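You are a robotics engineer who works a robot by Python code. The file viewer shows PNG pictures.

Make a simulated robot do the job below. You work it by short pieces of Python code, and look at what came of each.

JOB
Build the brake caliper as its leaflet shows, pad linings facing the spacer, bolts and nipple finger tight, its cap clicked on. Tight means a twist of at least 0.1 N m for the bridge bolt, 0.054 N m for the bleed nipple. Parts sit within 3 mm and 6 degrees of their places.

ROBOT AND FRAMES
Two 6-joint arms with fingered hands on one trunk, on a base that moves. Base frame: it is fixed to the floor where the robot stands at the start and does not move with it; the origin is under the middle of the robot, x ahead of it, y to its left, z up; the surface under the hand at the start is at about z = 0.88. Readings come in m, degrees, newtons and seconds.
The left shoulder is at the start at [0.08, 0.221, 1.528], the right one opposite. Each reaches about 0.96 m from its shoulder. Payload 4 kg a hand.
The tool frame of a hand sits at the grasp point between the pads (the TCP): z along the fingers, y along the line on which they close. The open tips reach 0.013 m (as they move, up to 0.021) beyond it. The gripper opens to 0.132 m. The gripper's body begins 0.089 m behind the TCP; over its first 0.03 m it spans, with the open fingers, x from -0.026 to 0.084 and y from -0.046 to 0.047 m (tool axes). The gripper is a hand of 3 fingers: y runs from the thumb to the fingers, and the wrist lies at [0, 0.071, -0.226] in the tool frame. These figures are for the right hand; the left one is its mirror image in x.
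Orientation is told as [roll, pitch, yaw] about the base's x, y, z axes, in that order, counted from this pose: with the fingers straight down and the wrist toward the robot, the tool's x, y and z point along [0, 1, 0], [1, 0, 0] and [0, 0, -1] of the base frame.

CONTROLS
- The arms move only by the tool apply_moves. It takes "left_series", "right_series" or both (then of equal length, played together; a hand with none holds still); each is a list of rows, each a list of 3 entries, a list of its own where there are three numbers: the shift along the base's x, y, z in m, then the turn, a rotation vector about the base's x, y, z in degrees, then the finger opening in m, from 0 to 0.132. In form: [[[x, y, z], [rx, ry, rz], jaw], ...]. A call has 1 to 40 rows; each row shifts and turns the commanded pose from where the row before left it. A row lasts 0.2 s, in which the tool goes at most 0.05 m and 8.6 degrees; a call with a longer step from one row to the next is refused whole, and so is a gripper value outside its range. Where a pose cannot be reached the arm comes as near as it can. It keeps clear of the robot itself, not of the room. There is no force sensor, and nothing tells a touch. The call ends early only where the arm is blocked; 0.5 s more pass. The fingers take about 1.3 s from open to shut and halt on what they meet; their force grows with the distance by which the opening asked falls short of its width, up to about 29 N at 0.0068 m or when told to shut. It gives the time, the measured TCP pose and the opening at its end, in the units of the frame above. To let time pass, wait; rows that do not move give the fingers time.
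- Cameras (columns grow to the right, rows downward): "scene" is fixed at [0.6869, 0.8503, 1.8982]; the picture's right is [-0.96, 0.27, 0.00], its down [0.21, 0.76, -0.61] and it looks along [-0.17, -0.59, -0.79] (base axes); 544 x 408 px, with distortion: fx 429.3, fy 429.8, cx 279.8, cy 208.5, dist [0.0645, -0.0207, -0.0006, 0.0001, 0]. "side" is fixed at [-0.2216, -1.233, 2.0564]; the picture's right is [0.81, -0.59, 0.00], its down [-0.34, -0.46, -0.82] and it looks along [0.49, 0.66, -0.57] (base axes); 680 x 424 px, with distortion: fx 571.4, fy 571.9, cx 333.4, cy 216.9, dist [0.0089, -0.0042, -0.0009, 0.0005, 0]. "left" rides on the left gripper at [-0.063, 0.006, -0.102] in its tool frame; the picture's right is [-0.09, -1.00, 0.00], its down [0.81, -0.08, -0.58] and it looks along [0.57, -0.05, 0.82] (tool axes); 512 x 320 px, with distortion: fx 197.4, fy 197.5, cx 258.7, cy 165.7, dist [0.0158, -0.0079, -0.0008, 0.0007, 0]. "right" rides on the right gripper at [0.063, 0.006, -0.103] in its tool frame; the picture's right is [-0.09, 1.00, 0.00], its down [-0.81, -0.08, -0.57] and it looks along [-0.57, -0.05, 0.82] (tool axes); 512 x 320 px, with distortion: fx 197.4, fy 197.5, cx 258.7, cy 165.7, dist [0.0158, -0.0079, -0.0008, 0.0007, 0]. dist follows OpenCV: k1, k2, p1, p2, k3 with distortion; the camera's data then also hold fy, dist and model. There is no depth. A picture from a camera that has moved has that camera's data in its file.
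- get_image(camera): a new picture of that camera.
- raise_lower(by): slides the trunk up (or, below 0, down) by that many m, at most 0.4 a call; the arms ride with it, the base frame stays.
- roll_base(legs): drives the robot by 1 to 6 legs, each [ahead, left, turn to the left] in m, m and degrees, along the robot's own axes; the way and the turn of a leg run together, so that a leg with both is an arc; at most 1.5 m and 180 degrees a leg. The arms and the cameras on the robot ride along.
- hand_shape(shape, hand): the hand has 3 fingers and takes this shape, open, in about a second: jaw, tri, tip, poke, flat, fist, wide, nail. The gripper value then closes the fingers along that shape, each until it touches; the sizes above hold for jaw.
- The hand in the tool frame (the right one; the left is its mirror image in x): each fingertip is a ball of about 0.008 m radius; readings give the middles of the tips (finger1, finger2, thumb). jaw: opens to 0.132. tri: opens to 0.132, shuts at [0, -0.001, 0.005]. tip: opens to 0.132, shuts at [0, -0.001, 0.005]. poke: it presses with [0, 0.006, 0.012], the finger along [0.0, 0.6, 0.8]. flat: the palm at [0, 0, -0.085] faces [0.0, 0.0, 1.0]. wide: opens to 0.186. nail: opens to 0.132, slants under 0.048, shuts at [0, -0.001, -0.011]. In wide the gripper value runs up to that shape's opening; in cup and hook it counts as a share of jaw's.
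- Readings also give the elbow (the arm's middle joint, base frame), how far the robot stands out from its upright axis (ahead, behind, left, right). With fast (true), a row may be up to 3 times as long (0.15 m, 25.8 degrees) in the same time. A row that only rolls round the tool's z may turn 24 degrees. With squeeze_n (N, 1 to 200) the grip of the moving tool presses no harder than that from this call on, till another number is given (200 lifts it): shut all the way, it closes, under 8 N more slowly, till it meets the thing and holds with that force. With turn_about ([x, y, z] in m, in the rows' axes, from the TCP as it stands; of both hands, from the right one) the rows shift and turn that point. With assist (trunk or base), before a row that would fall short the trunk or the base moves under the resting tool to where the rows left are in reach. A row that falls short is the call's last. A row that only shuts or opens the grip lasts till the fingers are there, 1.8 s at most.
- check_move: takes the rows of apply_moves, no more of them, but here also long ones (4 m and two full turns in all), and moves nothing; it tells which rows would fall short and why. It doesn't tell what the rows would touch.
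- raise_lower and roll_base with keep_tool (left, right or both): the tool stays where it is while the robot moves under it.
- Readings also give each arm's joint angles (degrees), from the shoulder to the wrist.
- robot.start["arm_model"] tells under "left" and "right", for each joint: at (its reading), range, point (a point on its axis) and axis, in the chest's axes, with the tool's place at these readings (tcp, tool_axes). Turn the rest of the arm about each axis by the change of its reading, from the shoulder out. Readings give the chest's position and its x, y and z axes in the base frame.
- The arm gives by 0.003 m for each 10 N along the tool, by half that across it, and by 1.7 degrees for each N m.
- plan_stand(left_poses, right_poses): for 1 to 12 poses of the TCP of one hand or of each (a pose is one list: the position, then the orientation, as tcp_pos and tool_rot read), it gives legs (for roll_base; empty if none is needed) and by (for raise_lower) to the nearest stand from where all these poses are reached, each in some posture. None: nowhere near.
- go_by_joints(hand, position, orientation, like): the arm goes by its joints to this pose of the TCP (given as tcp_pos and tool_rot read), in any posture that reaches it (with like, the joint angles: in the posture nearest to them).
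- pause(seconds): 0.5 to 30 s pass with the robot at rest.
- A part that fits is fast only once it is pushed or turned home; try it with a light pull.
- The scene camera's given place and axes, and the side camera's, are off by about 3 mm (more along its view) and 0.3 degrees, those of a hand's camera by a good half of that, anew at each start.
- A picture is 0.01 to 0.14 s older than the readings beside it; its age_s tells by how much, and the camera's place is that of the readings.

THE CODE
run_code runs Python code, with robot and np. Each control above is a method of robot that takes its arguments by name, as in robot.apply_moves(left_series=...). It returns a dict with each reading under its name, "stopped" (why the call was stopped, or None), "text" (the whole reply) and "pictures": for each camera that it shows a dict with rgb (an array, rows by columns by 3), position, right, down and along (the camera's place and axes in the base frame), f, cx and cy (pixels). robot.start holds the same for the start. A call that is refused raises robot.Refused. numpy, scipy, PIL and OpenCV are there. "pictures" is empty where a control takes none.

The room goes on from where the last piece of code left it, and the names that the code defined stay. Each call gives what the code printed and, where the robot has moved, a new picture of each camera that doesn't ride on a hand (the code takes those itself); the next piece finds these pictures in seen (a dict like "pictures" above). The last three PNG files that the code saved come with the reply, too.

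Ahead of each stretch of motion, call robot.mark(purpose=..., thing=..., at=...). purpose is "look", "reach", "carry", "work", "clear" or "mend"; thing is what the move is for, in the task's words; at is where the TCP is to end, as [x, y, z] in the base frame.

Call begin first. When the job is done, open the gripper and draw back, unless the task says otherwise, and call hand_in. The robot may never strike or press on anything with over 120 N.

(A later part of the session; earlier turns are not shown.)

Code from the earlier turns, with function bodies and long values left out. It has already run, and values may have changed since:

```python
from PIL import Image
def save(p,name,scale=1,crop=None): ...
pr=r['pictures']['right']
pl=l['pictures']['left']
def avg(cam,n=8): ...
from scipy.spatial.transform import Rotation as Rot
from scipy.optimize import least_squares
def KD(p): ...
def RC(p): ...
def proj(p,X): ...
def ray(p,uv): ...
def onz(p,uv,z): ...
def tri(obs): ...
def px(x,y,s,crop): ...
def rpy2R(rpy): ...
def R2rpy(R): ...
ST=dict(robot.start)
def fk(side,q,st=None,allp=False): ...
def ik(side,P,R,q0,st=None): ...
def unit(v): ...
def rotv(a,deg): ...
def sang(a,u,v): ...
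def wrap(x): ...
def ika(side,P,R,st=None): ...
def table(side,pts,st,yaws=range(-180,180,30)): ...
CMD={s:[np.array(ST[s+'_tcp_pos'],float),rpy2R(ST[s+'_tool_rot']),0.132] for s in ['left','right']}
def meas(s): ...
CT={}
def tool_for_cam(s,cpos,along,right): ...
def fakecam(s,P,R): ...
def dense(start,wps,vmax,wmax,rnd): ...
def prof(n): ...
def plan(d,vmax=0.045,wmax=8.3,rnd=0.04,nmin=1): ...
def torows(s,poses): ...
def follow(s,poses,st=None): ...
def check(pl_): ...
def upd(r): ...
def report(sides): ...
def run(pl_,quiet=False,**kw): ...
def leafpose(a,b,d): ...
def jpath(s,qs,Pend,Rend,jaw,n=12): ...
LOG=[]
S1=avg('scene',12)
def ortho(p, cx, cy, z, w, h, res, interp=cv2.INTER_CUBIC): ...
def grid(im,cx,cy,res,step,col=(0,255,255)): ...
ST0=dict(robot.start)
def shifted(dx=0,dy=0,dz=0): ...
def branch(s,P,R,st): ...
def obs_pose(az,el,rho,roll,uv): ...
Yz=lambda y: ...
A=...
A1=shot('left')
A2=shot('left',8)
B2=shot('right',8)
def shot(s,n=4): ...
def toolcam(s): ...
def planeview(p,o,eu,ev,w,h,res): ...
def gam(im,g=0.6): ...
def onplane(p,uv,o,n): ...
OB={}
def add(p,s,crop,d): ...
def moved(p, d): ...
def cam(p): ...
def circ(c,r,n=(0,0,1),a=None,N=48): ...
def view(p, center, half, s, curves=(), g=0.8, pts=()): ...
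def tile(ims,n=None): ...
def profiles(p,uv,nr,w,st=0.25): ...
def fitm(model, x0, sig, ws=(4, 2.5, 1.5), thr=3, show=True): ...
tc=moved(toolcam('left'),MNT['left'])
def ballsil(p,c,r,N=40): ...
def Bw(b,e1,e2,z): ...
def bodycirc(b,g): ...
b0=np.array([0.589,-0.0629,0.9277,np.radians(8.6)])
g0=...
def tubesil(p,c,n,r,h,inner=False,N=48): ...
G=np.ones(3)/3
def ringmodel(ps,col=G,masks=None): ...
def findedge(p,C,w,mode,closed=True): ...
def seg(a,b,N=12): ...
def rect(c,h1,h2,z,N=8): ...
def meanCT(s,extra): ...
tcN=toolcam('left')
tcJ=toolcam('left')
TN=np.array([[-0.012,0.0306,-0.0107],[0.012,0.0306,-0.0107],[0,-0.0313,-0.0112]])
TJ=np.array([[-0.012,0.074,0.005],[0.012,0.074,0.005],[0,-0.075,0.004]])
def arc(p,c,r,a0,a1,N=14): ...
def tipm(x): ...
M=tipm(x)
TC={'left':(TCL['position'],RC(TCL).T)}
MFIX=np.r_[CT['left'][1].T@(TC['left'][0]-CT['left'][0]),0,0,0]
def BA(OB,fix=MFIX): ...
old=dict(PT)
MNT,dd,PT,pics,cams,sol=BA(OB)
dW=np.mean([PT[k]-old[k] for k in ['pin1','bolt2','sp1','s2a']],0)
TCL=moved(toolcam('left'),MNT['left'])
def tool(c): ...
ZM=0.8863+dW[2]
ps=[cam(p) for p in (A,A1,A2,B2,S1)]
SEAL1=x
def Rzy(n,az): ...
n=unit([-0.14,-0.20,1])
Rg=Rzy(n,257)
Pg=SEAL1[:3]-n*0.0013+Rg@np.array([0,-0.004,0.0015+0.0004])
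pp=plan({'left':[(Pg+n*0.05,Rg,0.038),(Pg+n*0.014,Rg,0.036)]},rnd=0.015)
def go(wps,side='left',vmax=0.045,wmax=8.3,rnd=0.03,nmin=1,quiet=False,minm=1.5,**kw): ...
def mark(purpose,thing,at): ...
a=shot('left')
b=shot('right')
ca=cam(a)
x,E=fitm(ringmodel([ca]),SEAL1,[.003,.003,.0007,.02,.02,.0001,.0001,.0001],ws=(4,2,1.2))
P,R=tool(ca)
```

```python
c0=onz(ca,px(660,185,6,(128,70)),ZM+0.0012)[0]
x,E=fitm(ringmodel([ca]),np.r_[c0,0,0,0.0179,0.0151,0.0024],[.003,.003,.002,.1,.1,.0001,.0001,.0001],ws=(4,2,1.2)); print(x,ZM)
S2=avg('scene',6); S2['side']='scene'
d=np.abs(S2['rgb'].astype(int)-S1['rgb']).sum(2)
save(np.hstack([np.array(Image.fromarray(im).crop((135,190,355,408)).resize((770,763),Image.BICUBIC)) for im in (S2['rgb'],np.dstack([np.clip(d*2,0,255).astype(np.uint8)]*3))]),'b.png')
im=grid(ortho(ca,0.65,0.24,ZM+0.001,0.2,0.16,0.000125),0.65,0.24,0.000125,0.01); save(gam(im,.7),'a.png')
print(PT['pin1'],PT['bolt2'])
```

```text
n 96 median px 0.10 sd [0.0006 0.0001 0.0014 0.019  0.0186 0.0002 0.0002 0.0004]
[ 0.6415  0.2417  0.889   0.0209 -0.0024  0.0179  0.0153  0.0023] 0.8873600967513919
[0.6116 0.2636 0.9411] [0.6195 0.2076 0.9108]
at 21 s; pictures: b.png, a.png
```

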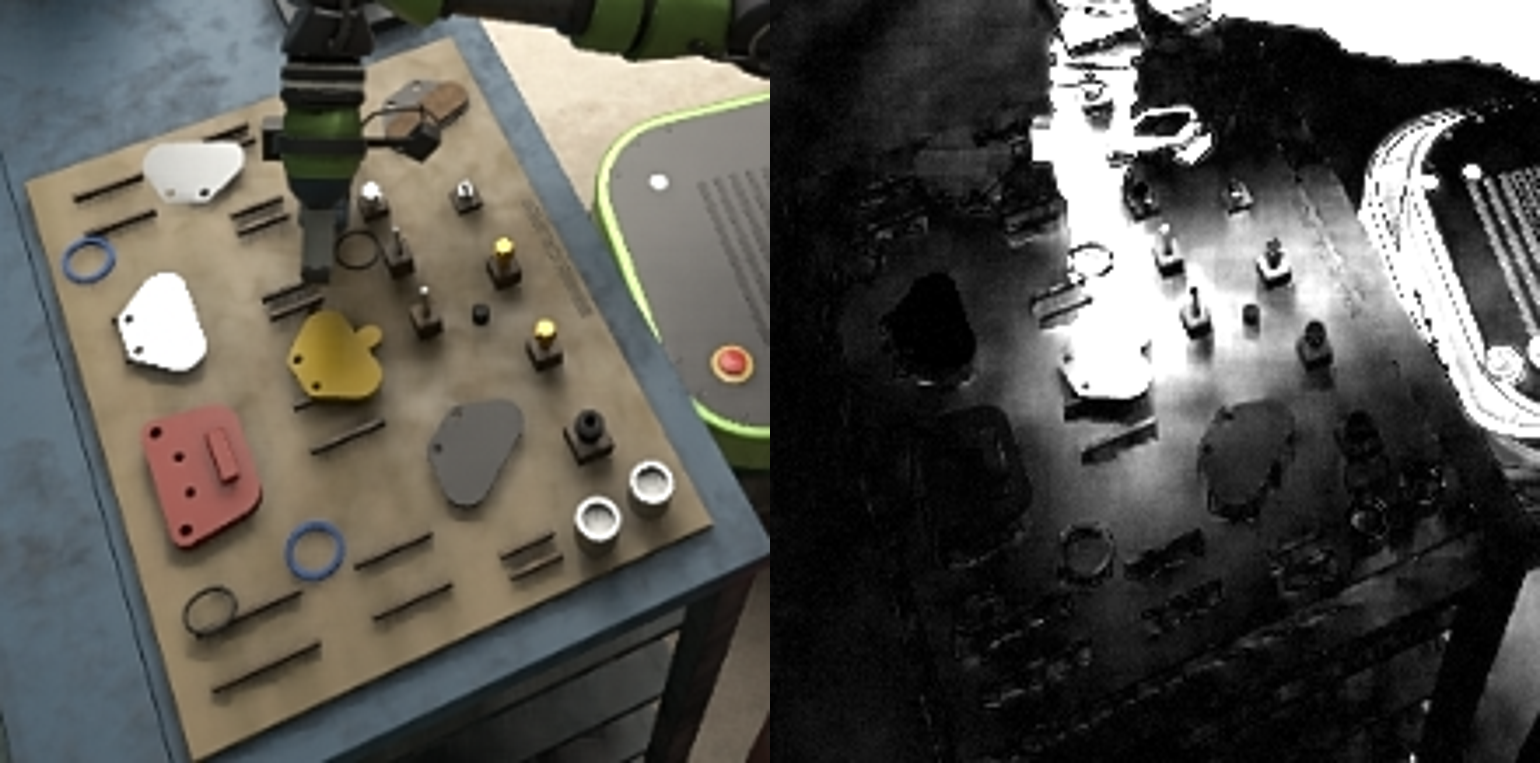

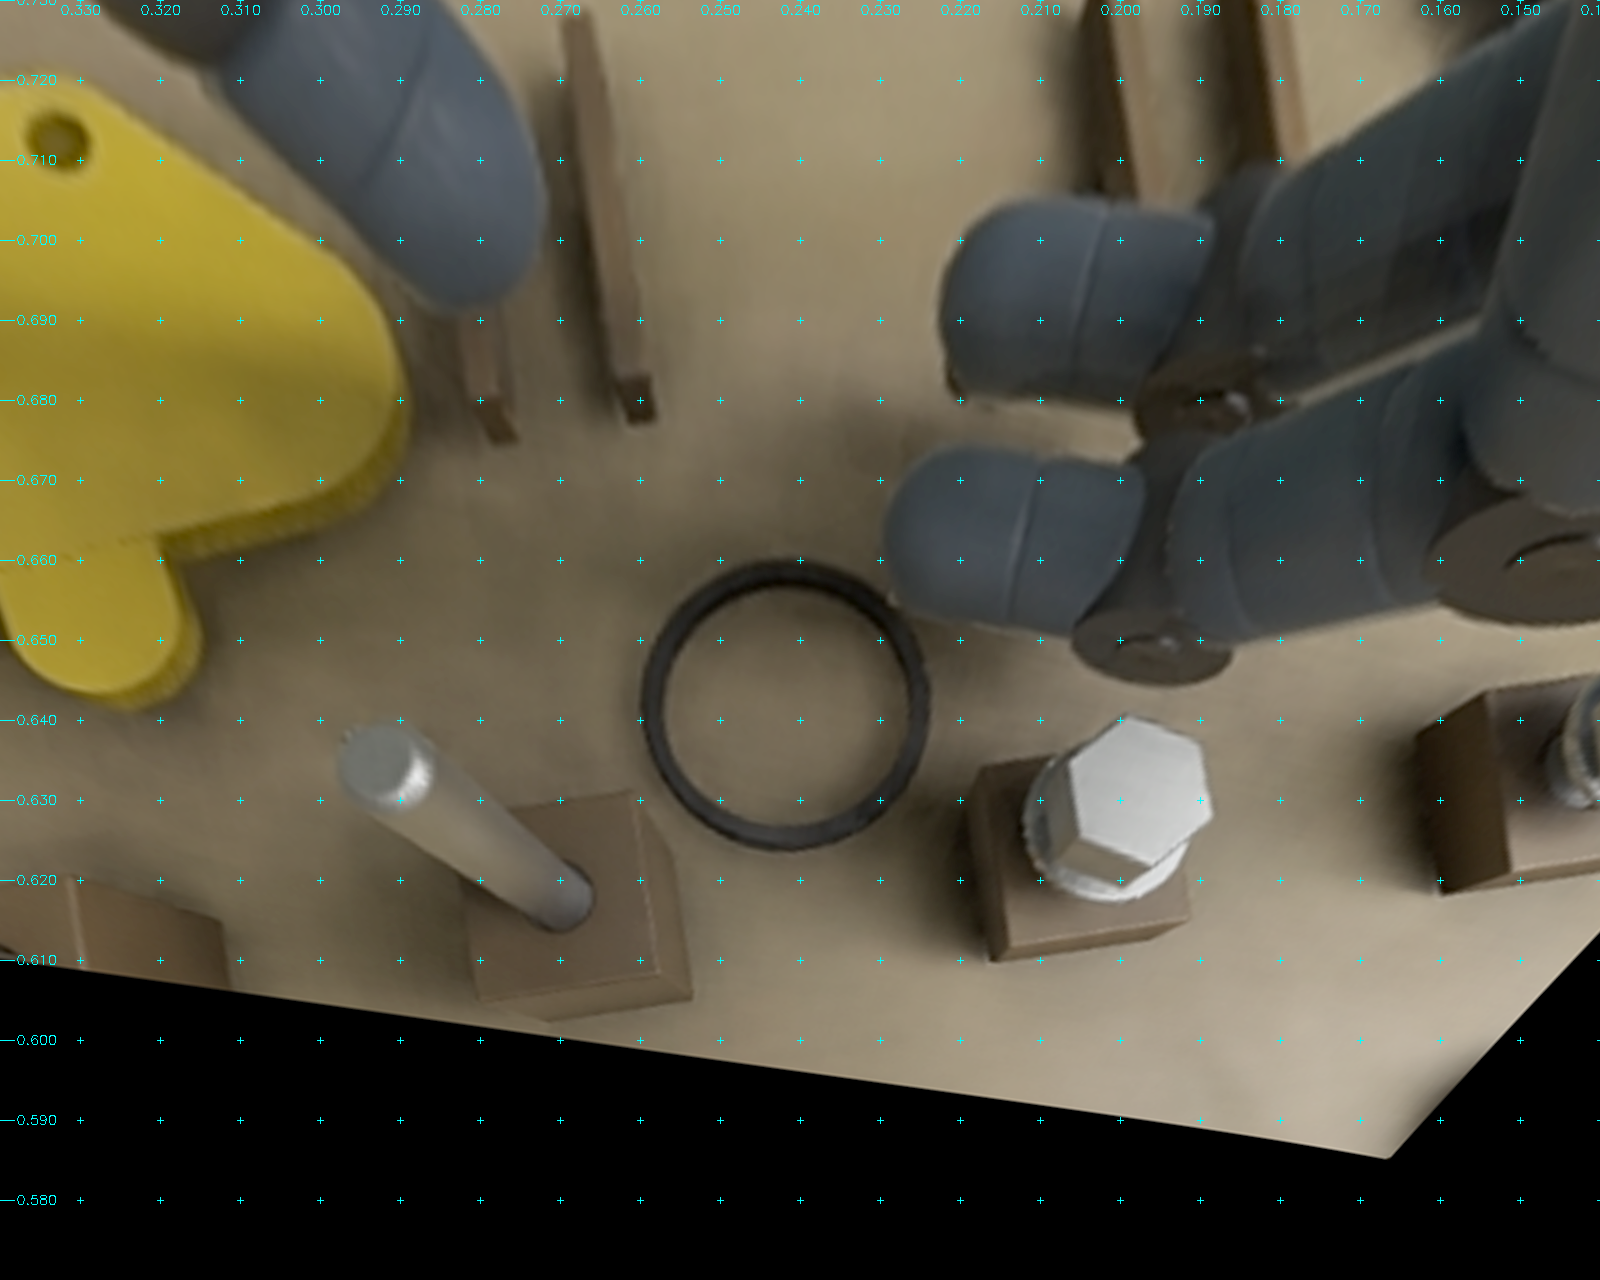

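```python
SEAL1=x
def stz(dz):
    st=dict(ST); st['chest position']=np.array(ST['chest position'])+[0,0,dz]; return st
for dz in [0,0.04,0.06,0.08,0.1]:
    print(dz,[round(branch('left',(0.6445,0.2427,z),Yz(y),stz(dz))[0],1) for z,y in [(0.886,-73),(0.90,-73),(0.93,-80),(0.97,-110)]],[branch('left',P,Yz(y),stz(dz))[1][3].round() for P,y in [((0.792,0.485,0.886),-135),((0.842,0.195,0.886),-150)]])
def stepjaw(start,wps):
    return wps
def dense(start,wps,vmax,wmax,rnd):
    # waypoints: (position, rotation, opening[, speed per row]); the opening steps at the start of each leg
    pts=[list(start)+[vmax]]+[[np.array(w[0],float),w[1],w[2],w[3] if len(w)>3 else vmax] for w in wps]
    def lerp(a,b,t,src): return [a[0]+(b[0]-a[0])*t,Rot.from_rotvec(Rot.from_matrix(b[1]@a[1].T).as_rotvec()*t).as_matrix()@a[1],src[2],src[3]]
    out=[pts[0]]; cur=pts[0]
    for i in range(1,len(pts)):
        if i<len(pts)-1 and rnd>0:
            l1=np.linalg.norm(pts[i][0]-pts[i-1][0]); l2=np.linalg.norm(pts[i+1][0]-pts[i][0])
            a=lerp(pts[i],pts[i-1],min(.45,rnd/max(l1,1e-6)),pts[i]); b=lerp(pts[i],pts[i+1],min(.45,rnd/max(l2,1e-6)),pts[i+1])
            out+=[lerp(cur,a,t,pts[i]) for t in np.linspace(0,1,21)[1:]]
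            for t in np.linspace(0,1,16)[1:]:
                q=lerp(lerp(a,pts[i],t,a),lerp(pts[i],b,t,a),t,a if t<.5 else b); q[3]=1/((1-t)/a[3]+t/b[3]); out.append(q)
            cur=b
        else:
            out+=[lerp(cur,pts[i],t,pts[i]) for t in np.linspace(0,1,21)[1:]]; cur=pts[i]
    s=[0]
    for a,b in zip(out[:-1],out[1:]):
        s.append(s[-1]+max(1e-6,(( np.linalg.norm(b[0]-a[0])/b[3])**4+(np.degrees(Rot.from_matrix(b[1]@a[1].T).magnitude())/wmax)**4)**.25))
    s=np.array(s)
    def at(x):
        i=min(np.searchsorted(s,x,side='right')-1,len(s)-2); return lerp(out[i],out[i+1],(x-s[i])/(s[i+1]-s[i]),out[i+1])[:3]
    return s[-1],at
```

```text
0 [np.float64(-1.1), np.float64(-2.7), np.float64(-2.2), np.float64(9.5)] [np.float64(42.0), np.float64(40.0)]
0.04 [np.float64(3.7), np.float64(2.0), np.float64(2.2), np.float64(14.1)] [np.float64(30.0), np.float64(26.0)]
0.06 [np.float64(6.2), np.float64(4.4), np.float64(4.5), np.float64(16.4)] [np.float64(0.0), np.float64(0.0)]
0.08 [np.float64(8.9), np.float64(7.0), np.float64(6.9), np.float64(18.8)] [np.float64(0.0), np.float64(0.0)]
0.1 [np.float64(11.6), np.float64(9.7), np.float64(9.4), np.float64(21.3)] [np.float64(0.0), np.float64(0.0)]
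at 21 s; pictures: none, as the robot has not moved
```

```python
Pg=np.array([0.6448,0.2432,ZM-0.0015]); Rg=Yz(-74)
mark('mend','piston seal',Pg)
r=robot.raise_lower(by=0.035,keep_tool='both'); upd(r); report(['left','right']); print(ST['chest position'])
for s in CMD: P,R=meas(s); CMD[s]=[P,R,CMD[s][2]]
go([(np.array([0.658,0.246,0.903]),Rzy([-0.05,-0.07,1],275),0.036,0.012),(Pg+[0,0,0.011],Rg,0.036,0.012)],rnd=0.008)
a=shot('left'); ca=cam(a)
x,E=fitm(ringmodel([ca]),np.r_[SEAL1[:2],ZM+0.0012,0,0,SEAL1[5:]],[.003,.003,.0007,.01,.01,.0001,.0001,.0001],ws=(4,2,1.2)); print(x)
P,R=tool(ca); print('tool',P,'ring in tool',R.T@(x[:3]-P),R.T@unit([x[3],x[4],1]),a['tips'])
save(view(ca,(258,150),(130,80),6,[m[1] for m in ringmodel([ca])(x)],g=.7),'a.png')
```

```text
left pos [0.6695 0.2481 0.9023] rot [5.0, 12.7, -103.1] err mm [ 0.4  0.5 -1.5] deg [-0.   0.1 -0.1] open 0.0366 q [-9.8, 17.1, 0.0, 86.3, -52.1, -91.7, -99.3] t 22.6
right pos [ 0.5219 -0.1242  0.9487] rot [69.6, 0.0, -47.2] err mm [ 0.8 -0.2 -1.1] deg [ 0.1 -0.1  0. ] open 0.132 q [19.9, -13.9, 0.0, 108.5, 75.1, -105.2, 14.0] t 22.6
[0.0638, -0.0, 1.4126]
left pos [0.6436 0.2434 0.8977] rot [0.2, 0.2, -73.7] err mm [-1.2  0.2  0.8] deg [ 0.2 -0.1  0.3] open 0.0366 q [-5.2, 23.1, 0.0, 80.3, -41.1, -113.8, -82.0] t 24.1
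n 96 median px 0.08 sd [0.0005 0.0002 0.0009 0.0172 0.014  0.0002 0.0001 0.0002]
[0.6415 0.2413 0.8887 0.0074 0.002  0.0179 0.0153 0.0023]
tool [0.6443 0.2414 0.8981] ring in tool [-0.0028 -0.0007  0.0094] [ 0.0109 -0.004  -0.9999] [[-0.0124, 0.0268, -0.0103], [0.012, 0.026, -0.0102], [-0.001, -0.0275, -0.0119]]
at 24 s; pictures: scene, side, a.png
```

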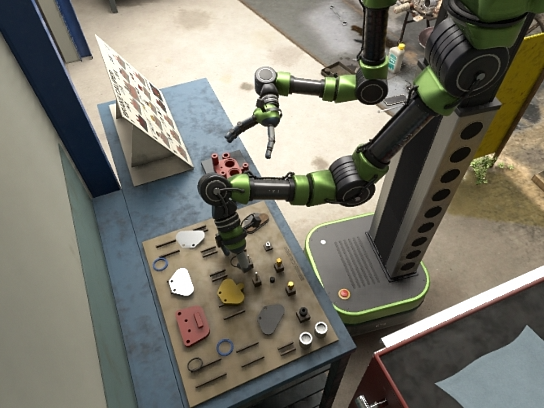

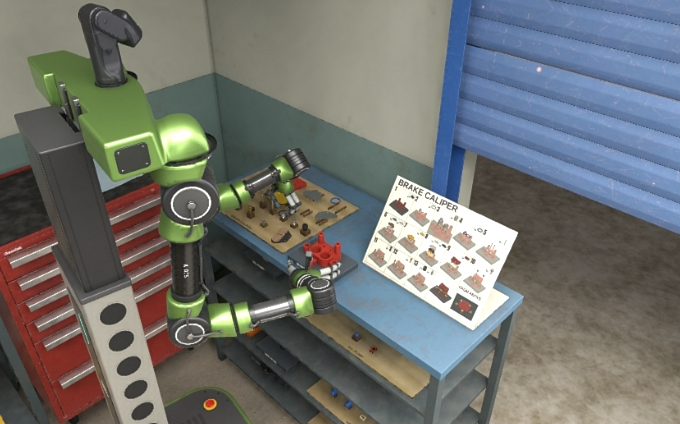

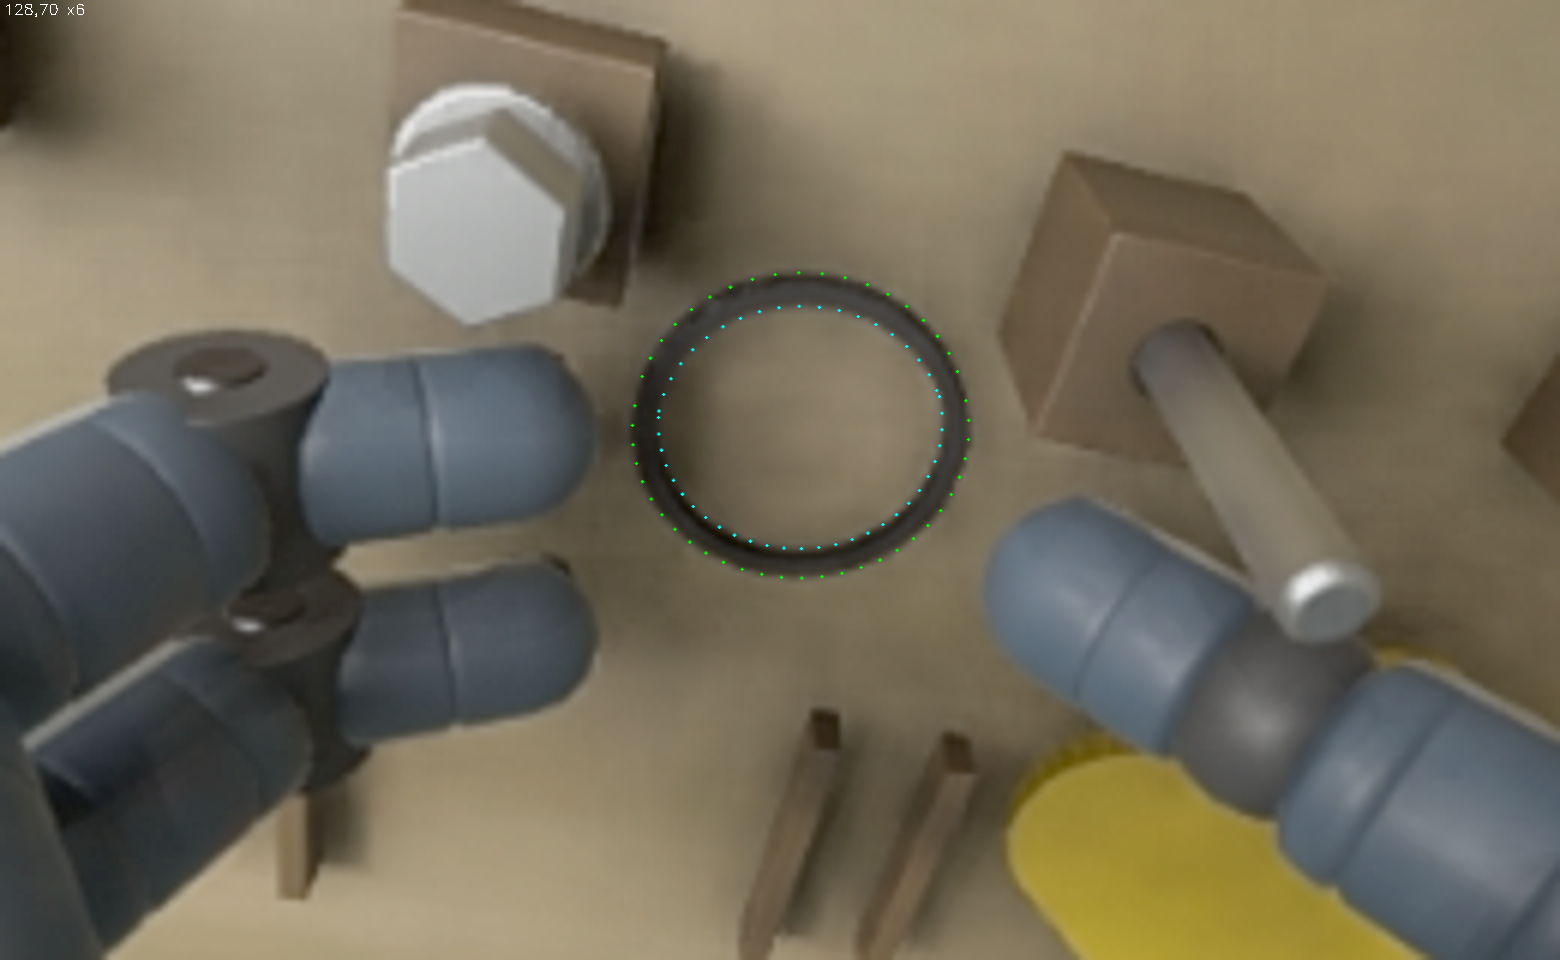

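```python
def rel(d,jaw=None,dR=None,v=0.008,side='left',nmin=1,**kw):
    P,R,j=CMD[side]; return go([(P+np.array(d),R if dR is None else Rot.from_rotvec(dR,degrees=True).as_matrix()@R,j if jaw is None else jaw,v)],side=side,nmin=nmin,minm=-1,**kw)
def grip(jaw,side='left',**kw):
    P,R,j=CMD[side]; r=run({side:[[P,R,jaw]]},quiet=True,**kw); print('opening',ST[side+'_opening'],ST[side+'_fingertips'],ST[side+'_tcp_pos'],'t',ST['time']); return r
mark('reach','piston seal',Pg)
rel(R@np.array([-0.0004,-0.0012,0])+[0,0,-0.013],v=0.006)
a0=shot('left'); c0_=cam(a0)
x,E=fitm(ringmodel([c0_]),np.r_[SEAL1[:2],ZM+0.0012,0,0,SEAL1[5:]],[.003,.003,.0007,.01,.01,.0001,.0001,.0001],ws=(3,2,1.2)); print(x)
P,R=tool(c0_); print('tool',P,'ring in tool',R.T@(x[:3]-P),a0['tips'])
save(view(c0_,(258,160),(110,60),7,[m[1] for m in ringmodel([c0_])(x)],g=.7),'a.png')
```

```text
left pos [0.6435 0.2419 0.8872] rot [0.2, 0.2, -73.7] err mm [-0.6 -2.3  3.3] deg [ 0.2 -0.1  0.3] open 0.0369 q [-5.1, 22.8, 0.0, 78.8, -40.6, -112.3, -80.9] t 25.2
n 92 median px 0.10 sd [0.0005 0.0002 0.0009 0.0169 0.0141 0.0002 0.0001 0.0002]
[0.6408 0.2419 0.8887 0.0129 0.0051 0.0179 0.0154 0.0023]
tool [0.6429 0.243  0.8861] ring in tool [-0.0023  0.0005 -0.0026] [[-0.0124, 0.0268, -0.0103], [0.012, 0.026, -0.0102], [-0.001, -0.0263, -0.0133]]
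at 25 s; pictures: scene, side, a.png
```

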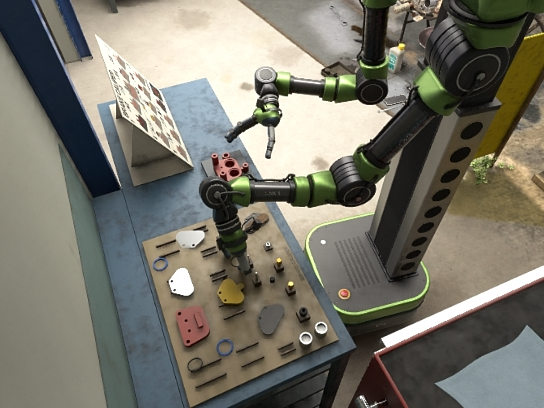

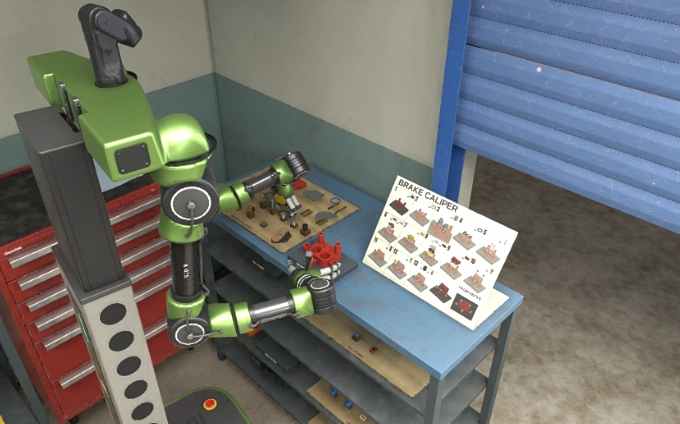

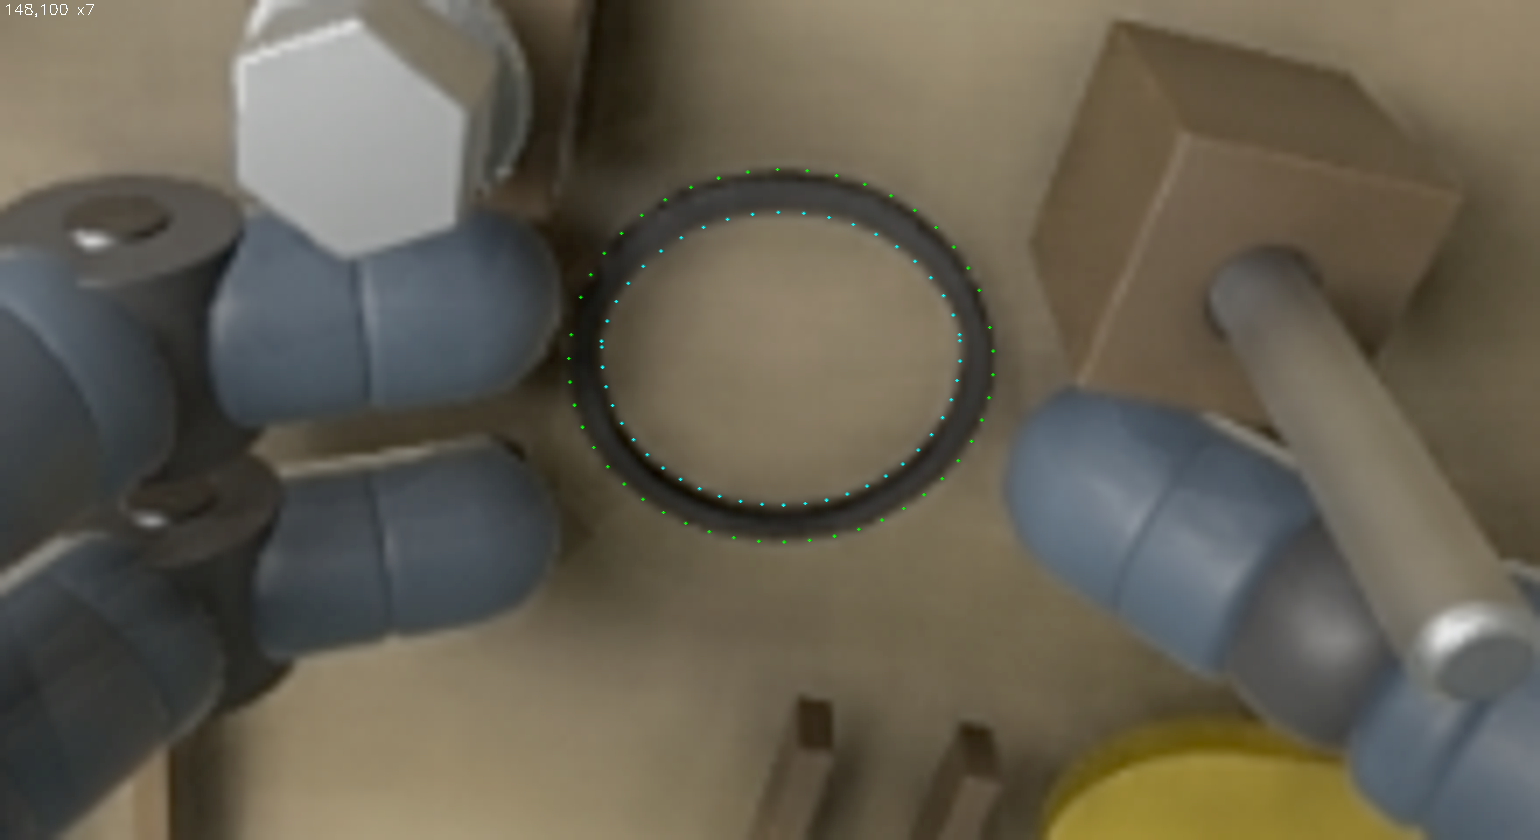

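```python
for uv in [(1185,133),(1455,185),(1078,388),(1280,432)]:
    X=onz(c0_,px(*uv,7,(148,100)),ZM+0.0178)[0]; print(X,R.T@(X-P))
for uv in [(1114,20),(1030,245)]:
    X=onz(c0_,px(*uv,7,(148,100)),ZM)[0]; print(X,R.T@(X-P))
def diffview(p,q,center,half,s,k=4):
    d=dict(p); d['rgb']=np.clip(128+k*(p['f32']-q['f32']*p['f32'].mean()/q['f32'].mean()),0,255).astype(np.uint8); return view(d,center,half,s,g=1)
m=dict(a); m['rgb']=np.dstack([a['rgb'][...,2],a0['rgb'][...,2],a0['rgb'][...,2]])
save(view(m,(258,180),(190,100),4,g=.6),'a.png')
```

```text
[0.6055 0.2555 0.9052] [-0.0323 -0.0225 -0.019 ]
[0.6023 0.2738 0.9052] [-0.0304 -0.041  -0.0189]
[0.625  0.2585 0.9052] [-0.0128 -0.02   -0.019 ]
[0.623  0.2742 0.9052] [-0.0103 -0.0356 -0.0189]
[0.6046 0.2539 0.8874] [-0.0338 -0.0212 -0.0012]
[0.6231 0.2567 0.8874] [-0.0152 -0.0187 -0.0012]
at 25 s; pictures: a.png
```

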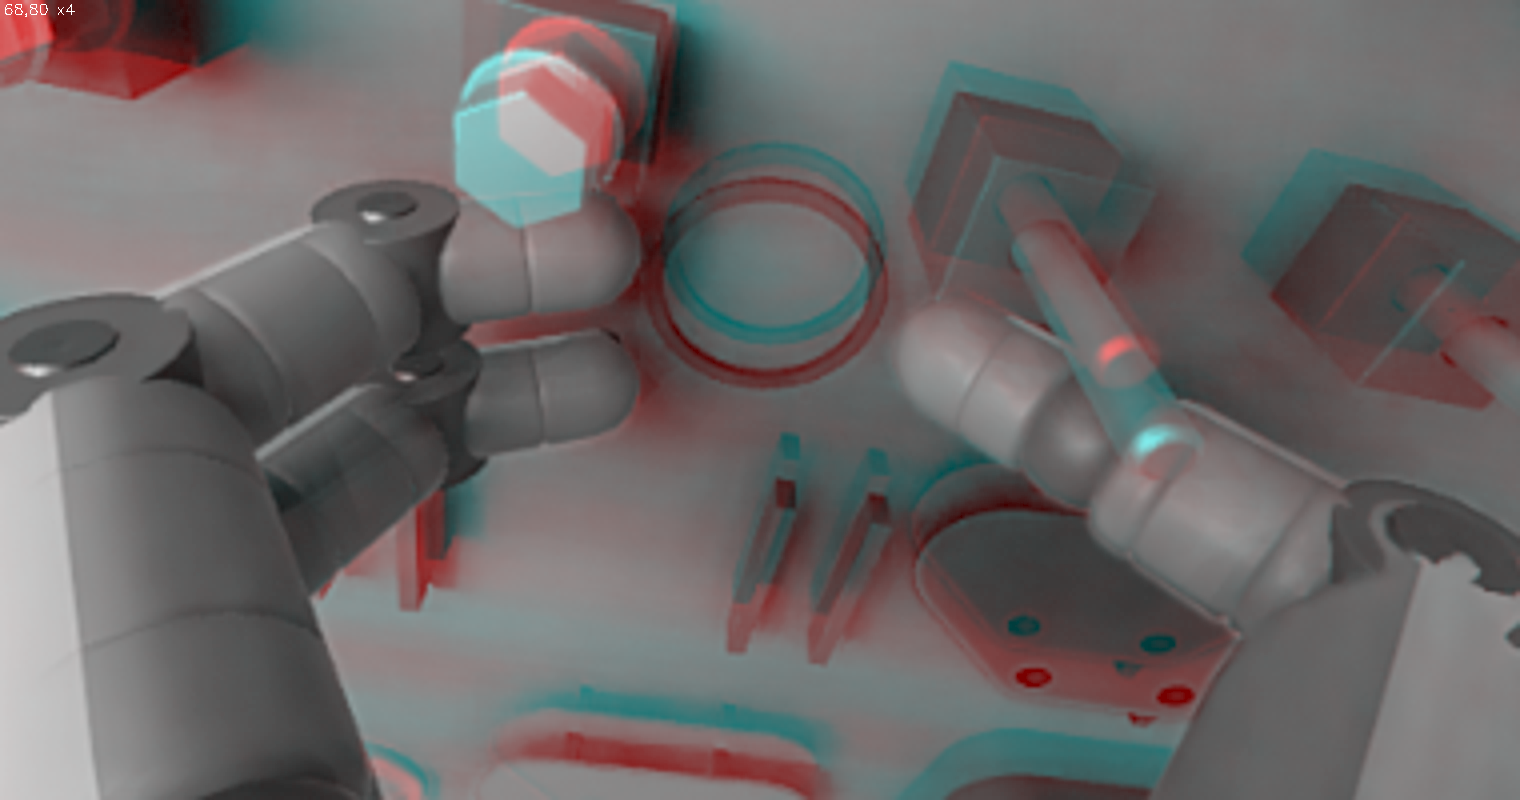

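```python
grip(0.0,squeeze_n=5)
a1=shot('left'); c1_=cam(a1)
mark('carry','piston seal',Bw(b0,0,0.0205,0.0))
rel([0,0,0.02],v=0.008)
a2=shot('left'); c2_=cam(a2); print(a2['tips'])
save(tile([view(c,(258,160),(110,55),7,g=.7) for c in (c1_,c2_)],1),'a.png')
```

```text
opening 0.0229 [[-0.0122, 0.0184, -0.0101], [0.0127, 0.018, -0.0096], [-0.0007, -0.0227, -0.0116]] [0.6436, 0.2426, 0.8863] t 26.0
left pos [0.6451 0.2431 0.9044] rot [0.2, 0.2, -73.8] err mm [ 1.  -1.1  0.5] deg [ 0.2 -0.1  0.2] open 0.0219 q [-5.1, 23.3, 0.0, 81.1, -41.4, -114.5, -83.0] t 27.3
[[-0.0121, 0.0214, -0.0103], [0.0112, 0.0189, -0.0096], [-0.0001, -0.0206, -0.0122]]
at 27 s; pictures: scene, side, a.png
```

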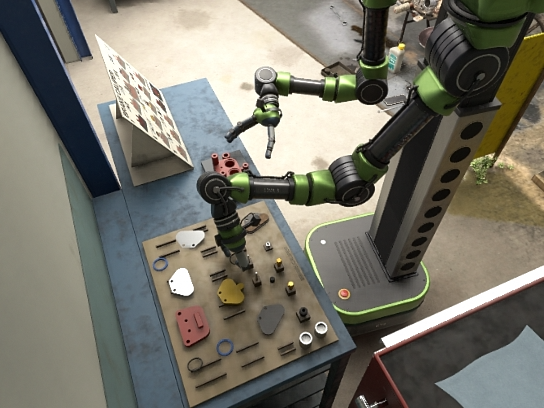

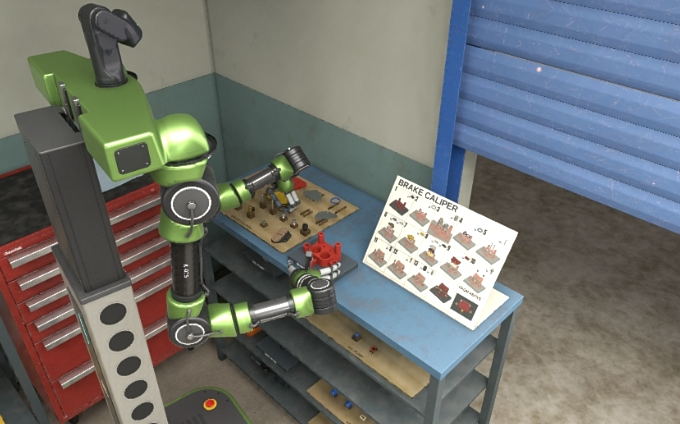

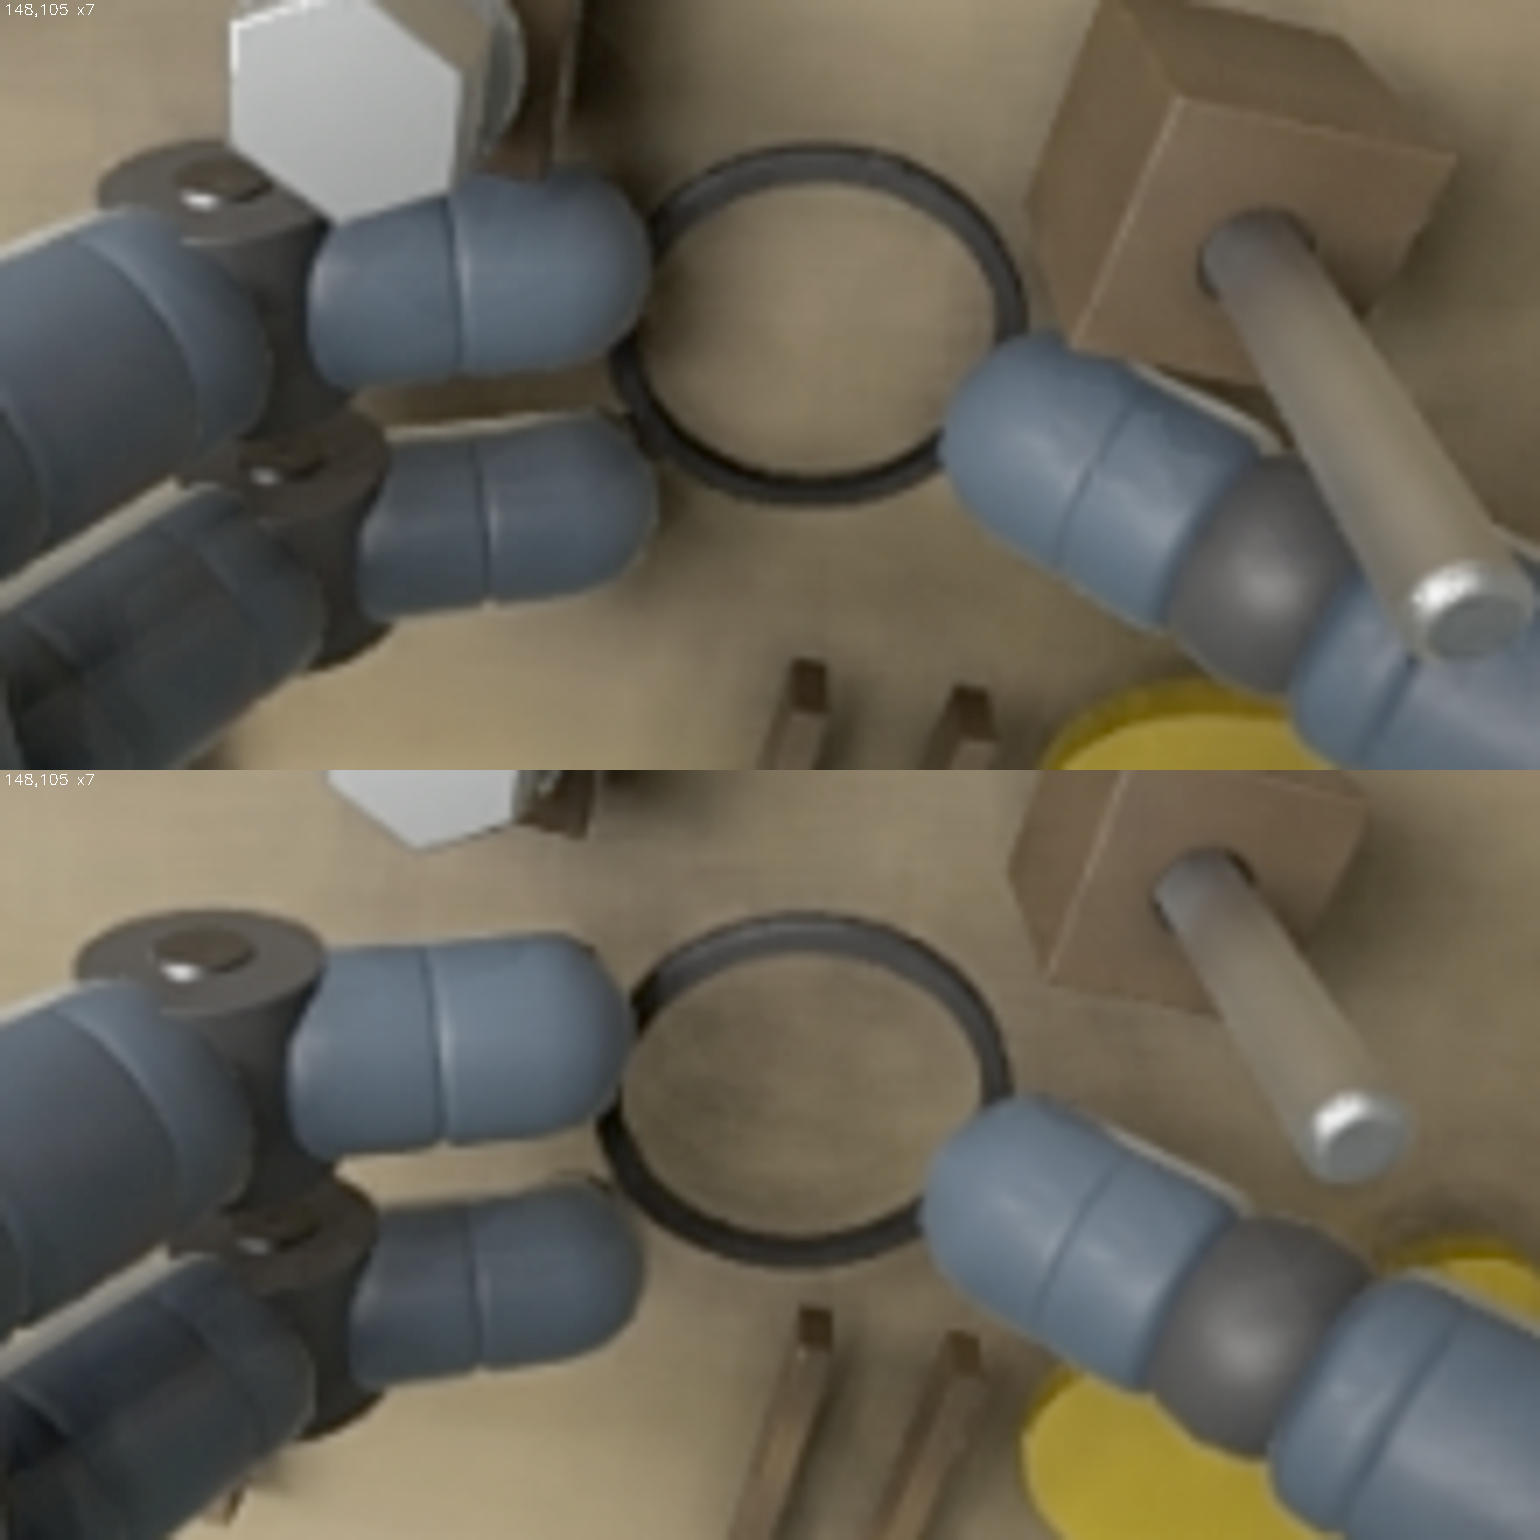

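```python
def incam(p):
    q=dict(TCL); q['rgb']=p['rgb']; q['f32']=p['f32']; return q
def tipmask(p,C,tips,P=np.zeros(3),R=np.eye(3),grow=0.0012,shape='nail'):
    # False where the fingers hide the points C from camera p
    o=np.array(p['position']); ok=np.ones(len(C),bool); d=C-o; L=np.linalg.norm(d,axis=1); d=d/L[:,None]
    for i,t in enumerate(tips):
        t=np.array(t); sg=1 if i<2 else -1; r=0.008 if i<2 else 0.009
        ch=[t,t+[0,sg*0.016,-0.0145],t+[0,sg*0.026,-0.047]] if shape=='nail' else [t,t+[0,sg*0.004,-0.021],t+[0,sg*0.018,-0.055]]
        for k in range(2):
            for u in np.linspace(0,1,8):
                c=P+R@(ch[k]+(ch[k+1]-ch[k])*u); s=d@(c-o); dist=np.linalg.norm(c-o-d*s[:,None],axis=1)
                ok&=~((dist<r+grow+0.0015*(k+u))&(s<L+0.006))
    return ok
def ring_in_hand(p,x0,dims,col=G,sig=(.003,.003,.002,.1,.1)):
    q=incam(p)
    def m(x):
        o=[]
        for inner in (False,True):
            C=tubesil(q,x[:3],(x[3],x[4],-1),dims[1 if inner else 0],dims[2],inner); o.append((q,C,-np.array(col) if inner else col,True,tipmask(q,C,p['tips'],shape=p['shape'])))
        return o
    x,E=fitm(m,x0,sig,ws=(4,2,1.2)); return x,m
SD=(0.0179,0.0153,0.0023)
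xh,m=ring_in_hand(a2,[-0.002,0.001,-0.0026,0,0],SD); print(xh)
b0[:3]+=[-0.0007,-0.0001,0.0008]
Rp=Yz(-186); Pp=Bw(b0,0,0.0205,0.012)-Rp@xh[:3]
go([(np.array([0.657,0.238,0.925]),Yz(-87),0,0.015),(np.array([0.655,0.19,0.985]),Yz(-125),0),(Pp+[0,0.005,0.048],Rp,0),(Pp,Rp,0,0.015)],rnd=0.03)
a=shot('left',6); b=shot('right',6)
xh,m=ring_in_hand(a,xh,SD); print(xh)
cv=[circ(c,r,N=32) for c,r,_ in bodycirc(b0,g0)]
save(view(cam(a),(258,170),(140,110),5,cv,g=.7),'a.png'); save(view(cam(b),(258,85),(90,70),8,cv),'b.png')
```

```text
n 69 median px 0.14 sd [0.0006 0.0002 0.001  0.0203 0.021 ]
[-0.0021 -0.0013 -0.002   0.0654 -0.022 ]
left pos [ 0.5829 -0.0452  0.939 ] rot [0.4, 0.0, 174.3] err mm [-0.8 -0.5  0.5] deg [-0.4  0.   0.3] open 0.0219 q [-34.8, 13.6, 0.0, 101.1, -18.3, -78.9, -153.1] t 31.7
n 47 median px 0.12 sd [0.0006 0.0002 0.0011 0.0248 0.026 ]
[-0.0021 -0.0014 -0.0023  0.0836 -0.0215]
at 32 s; pictures: scene, side, a.png, b.png
```

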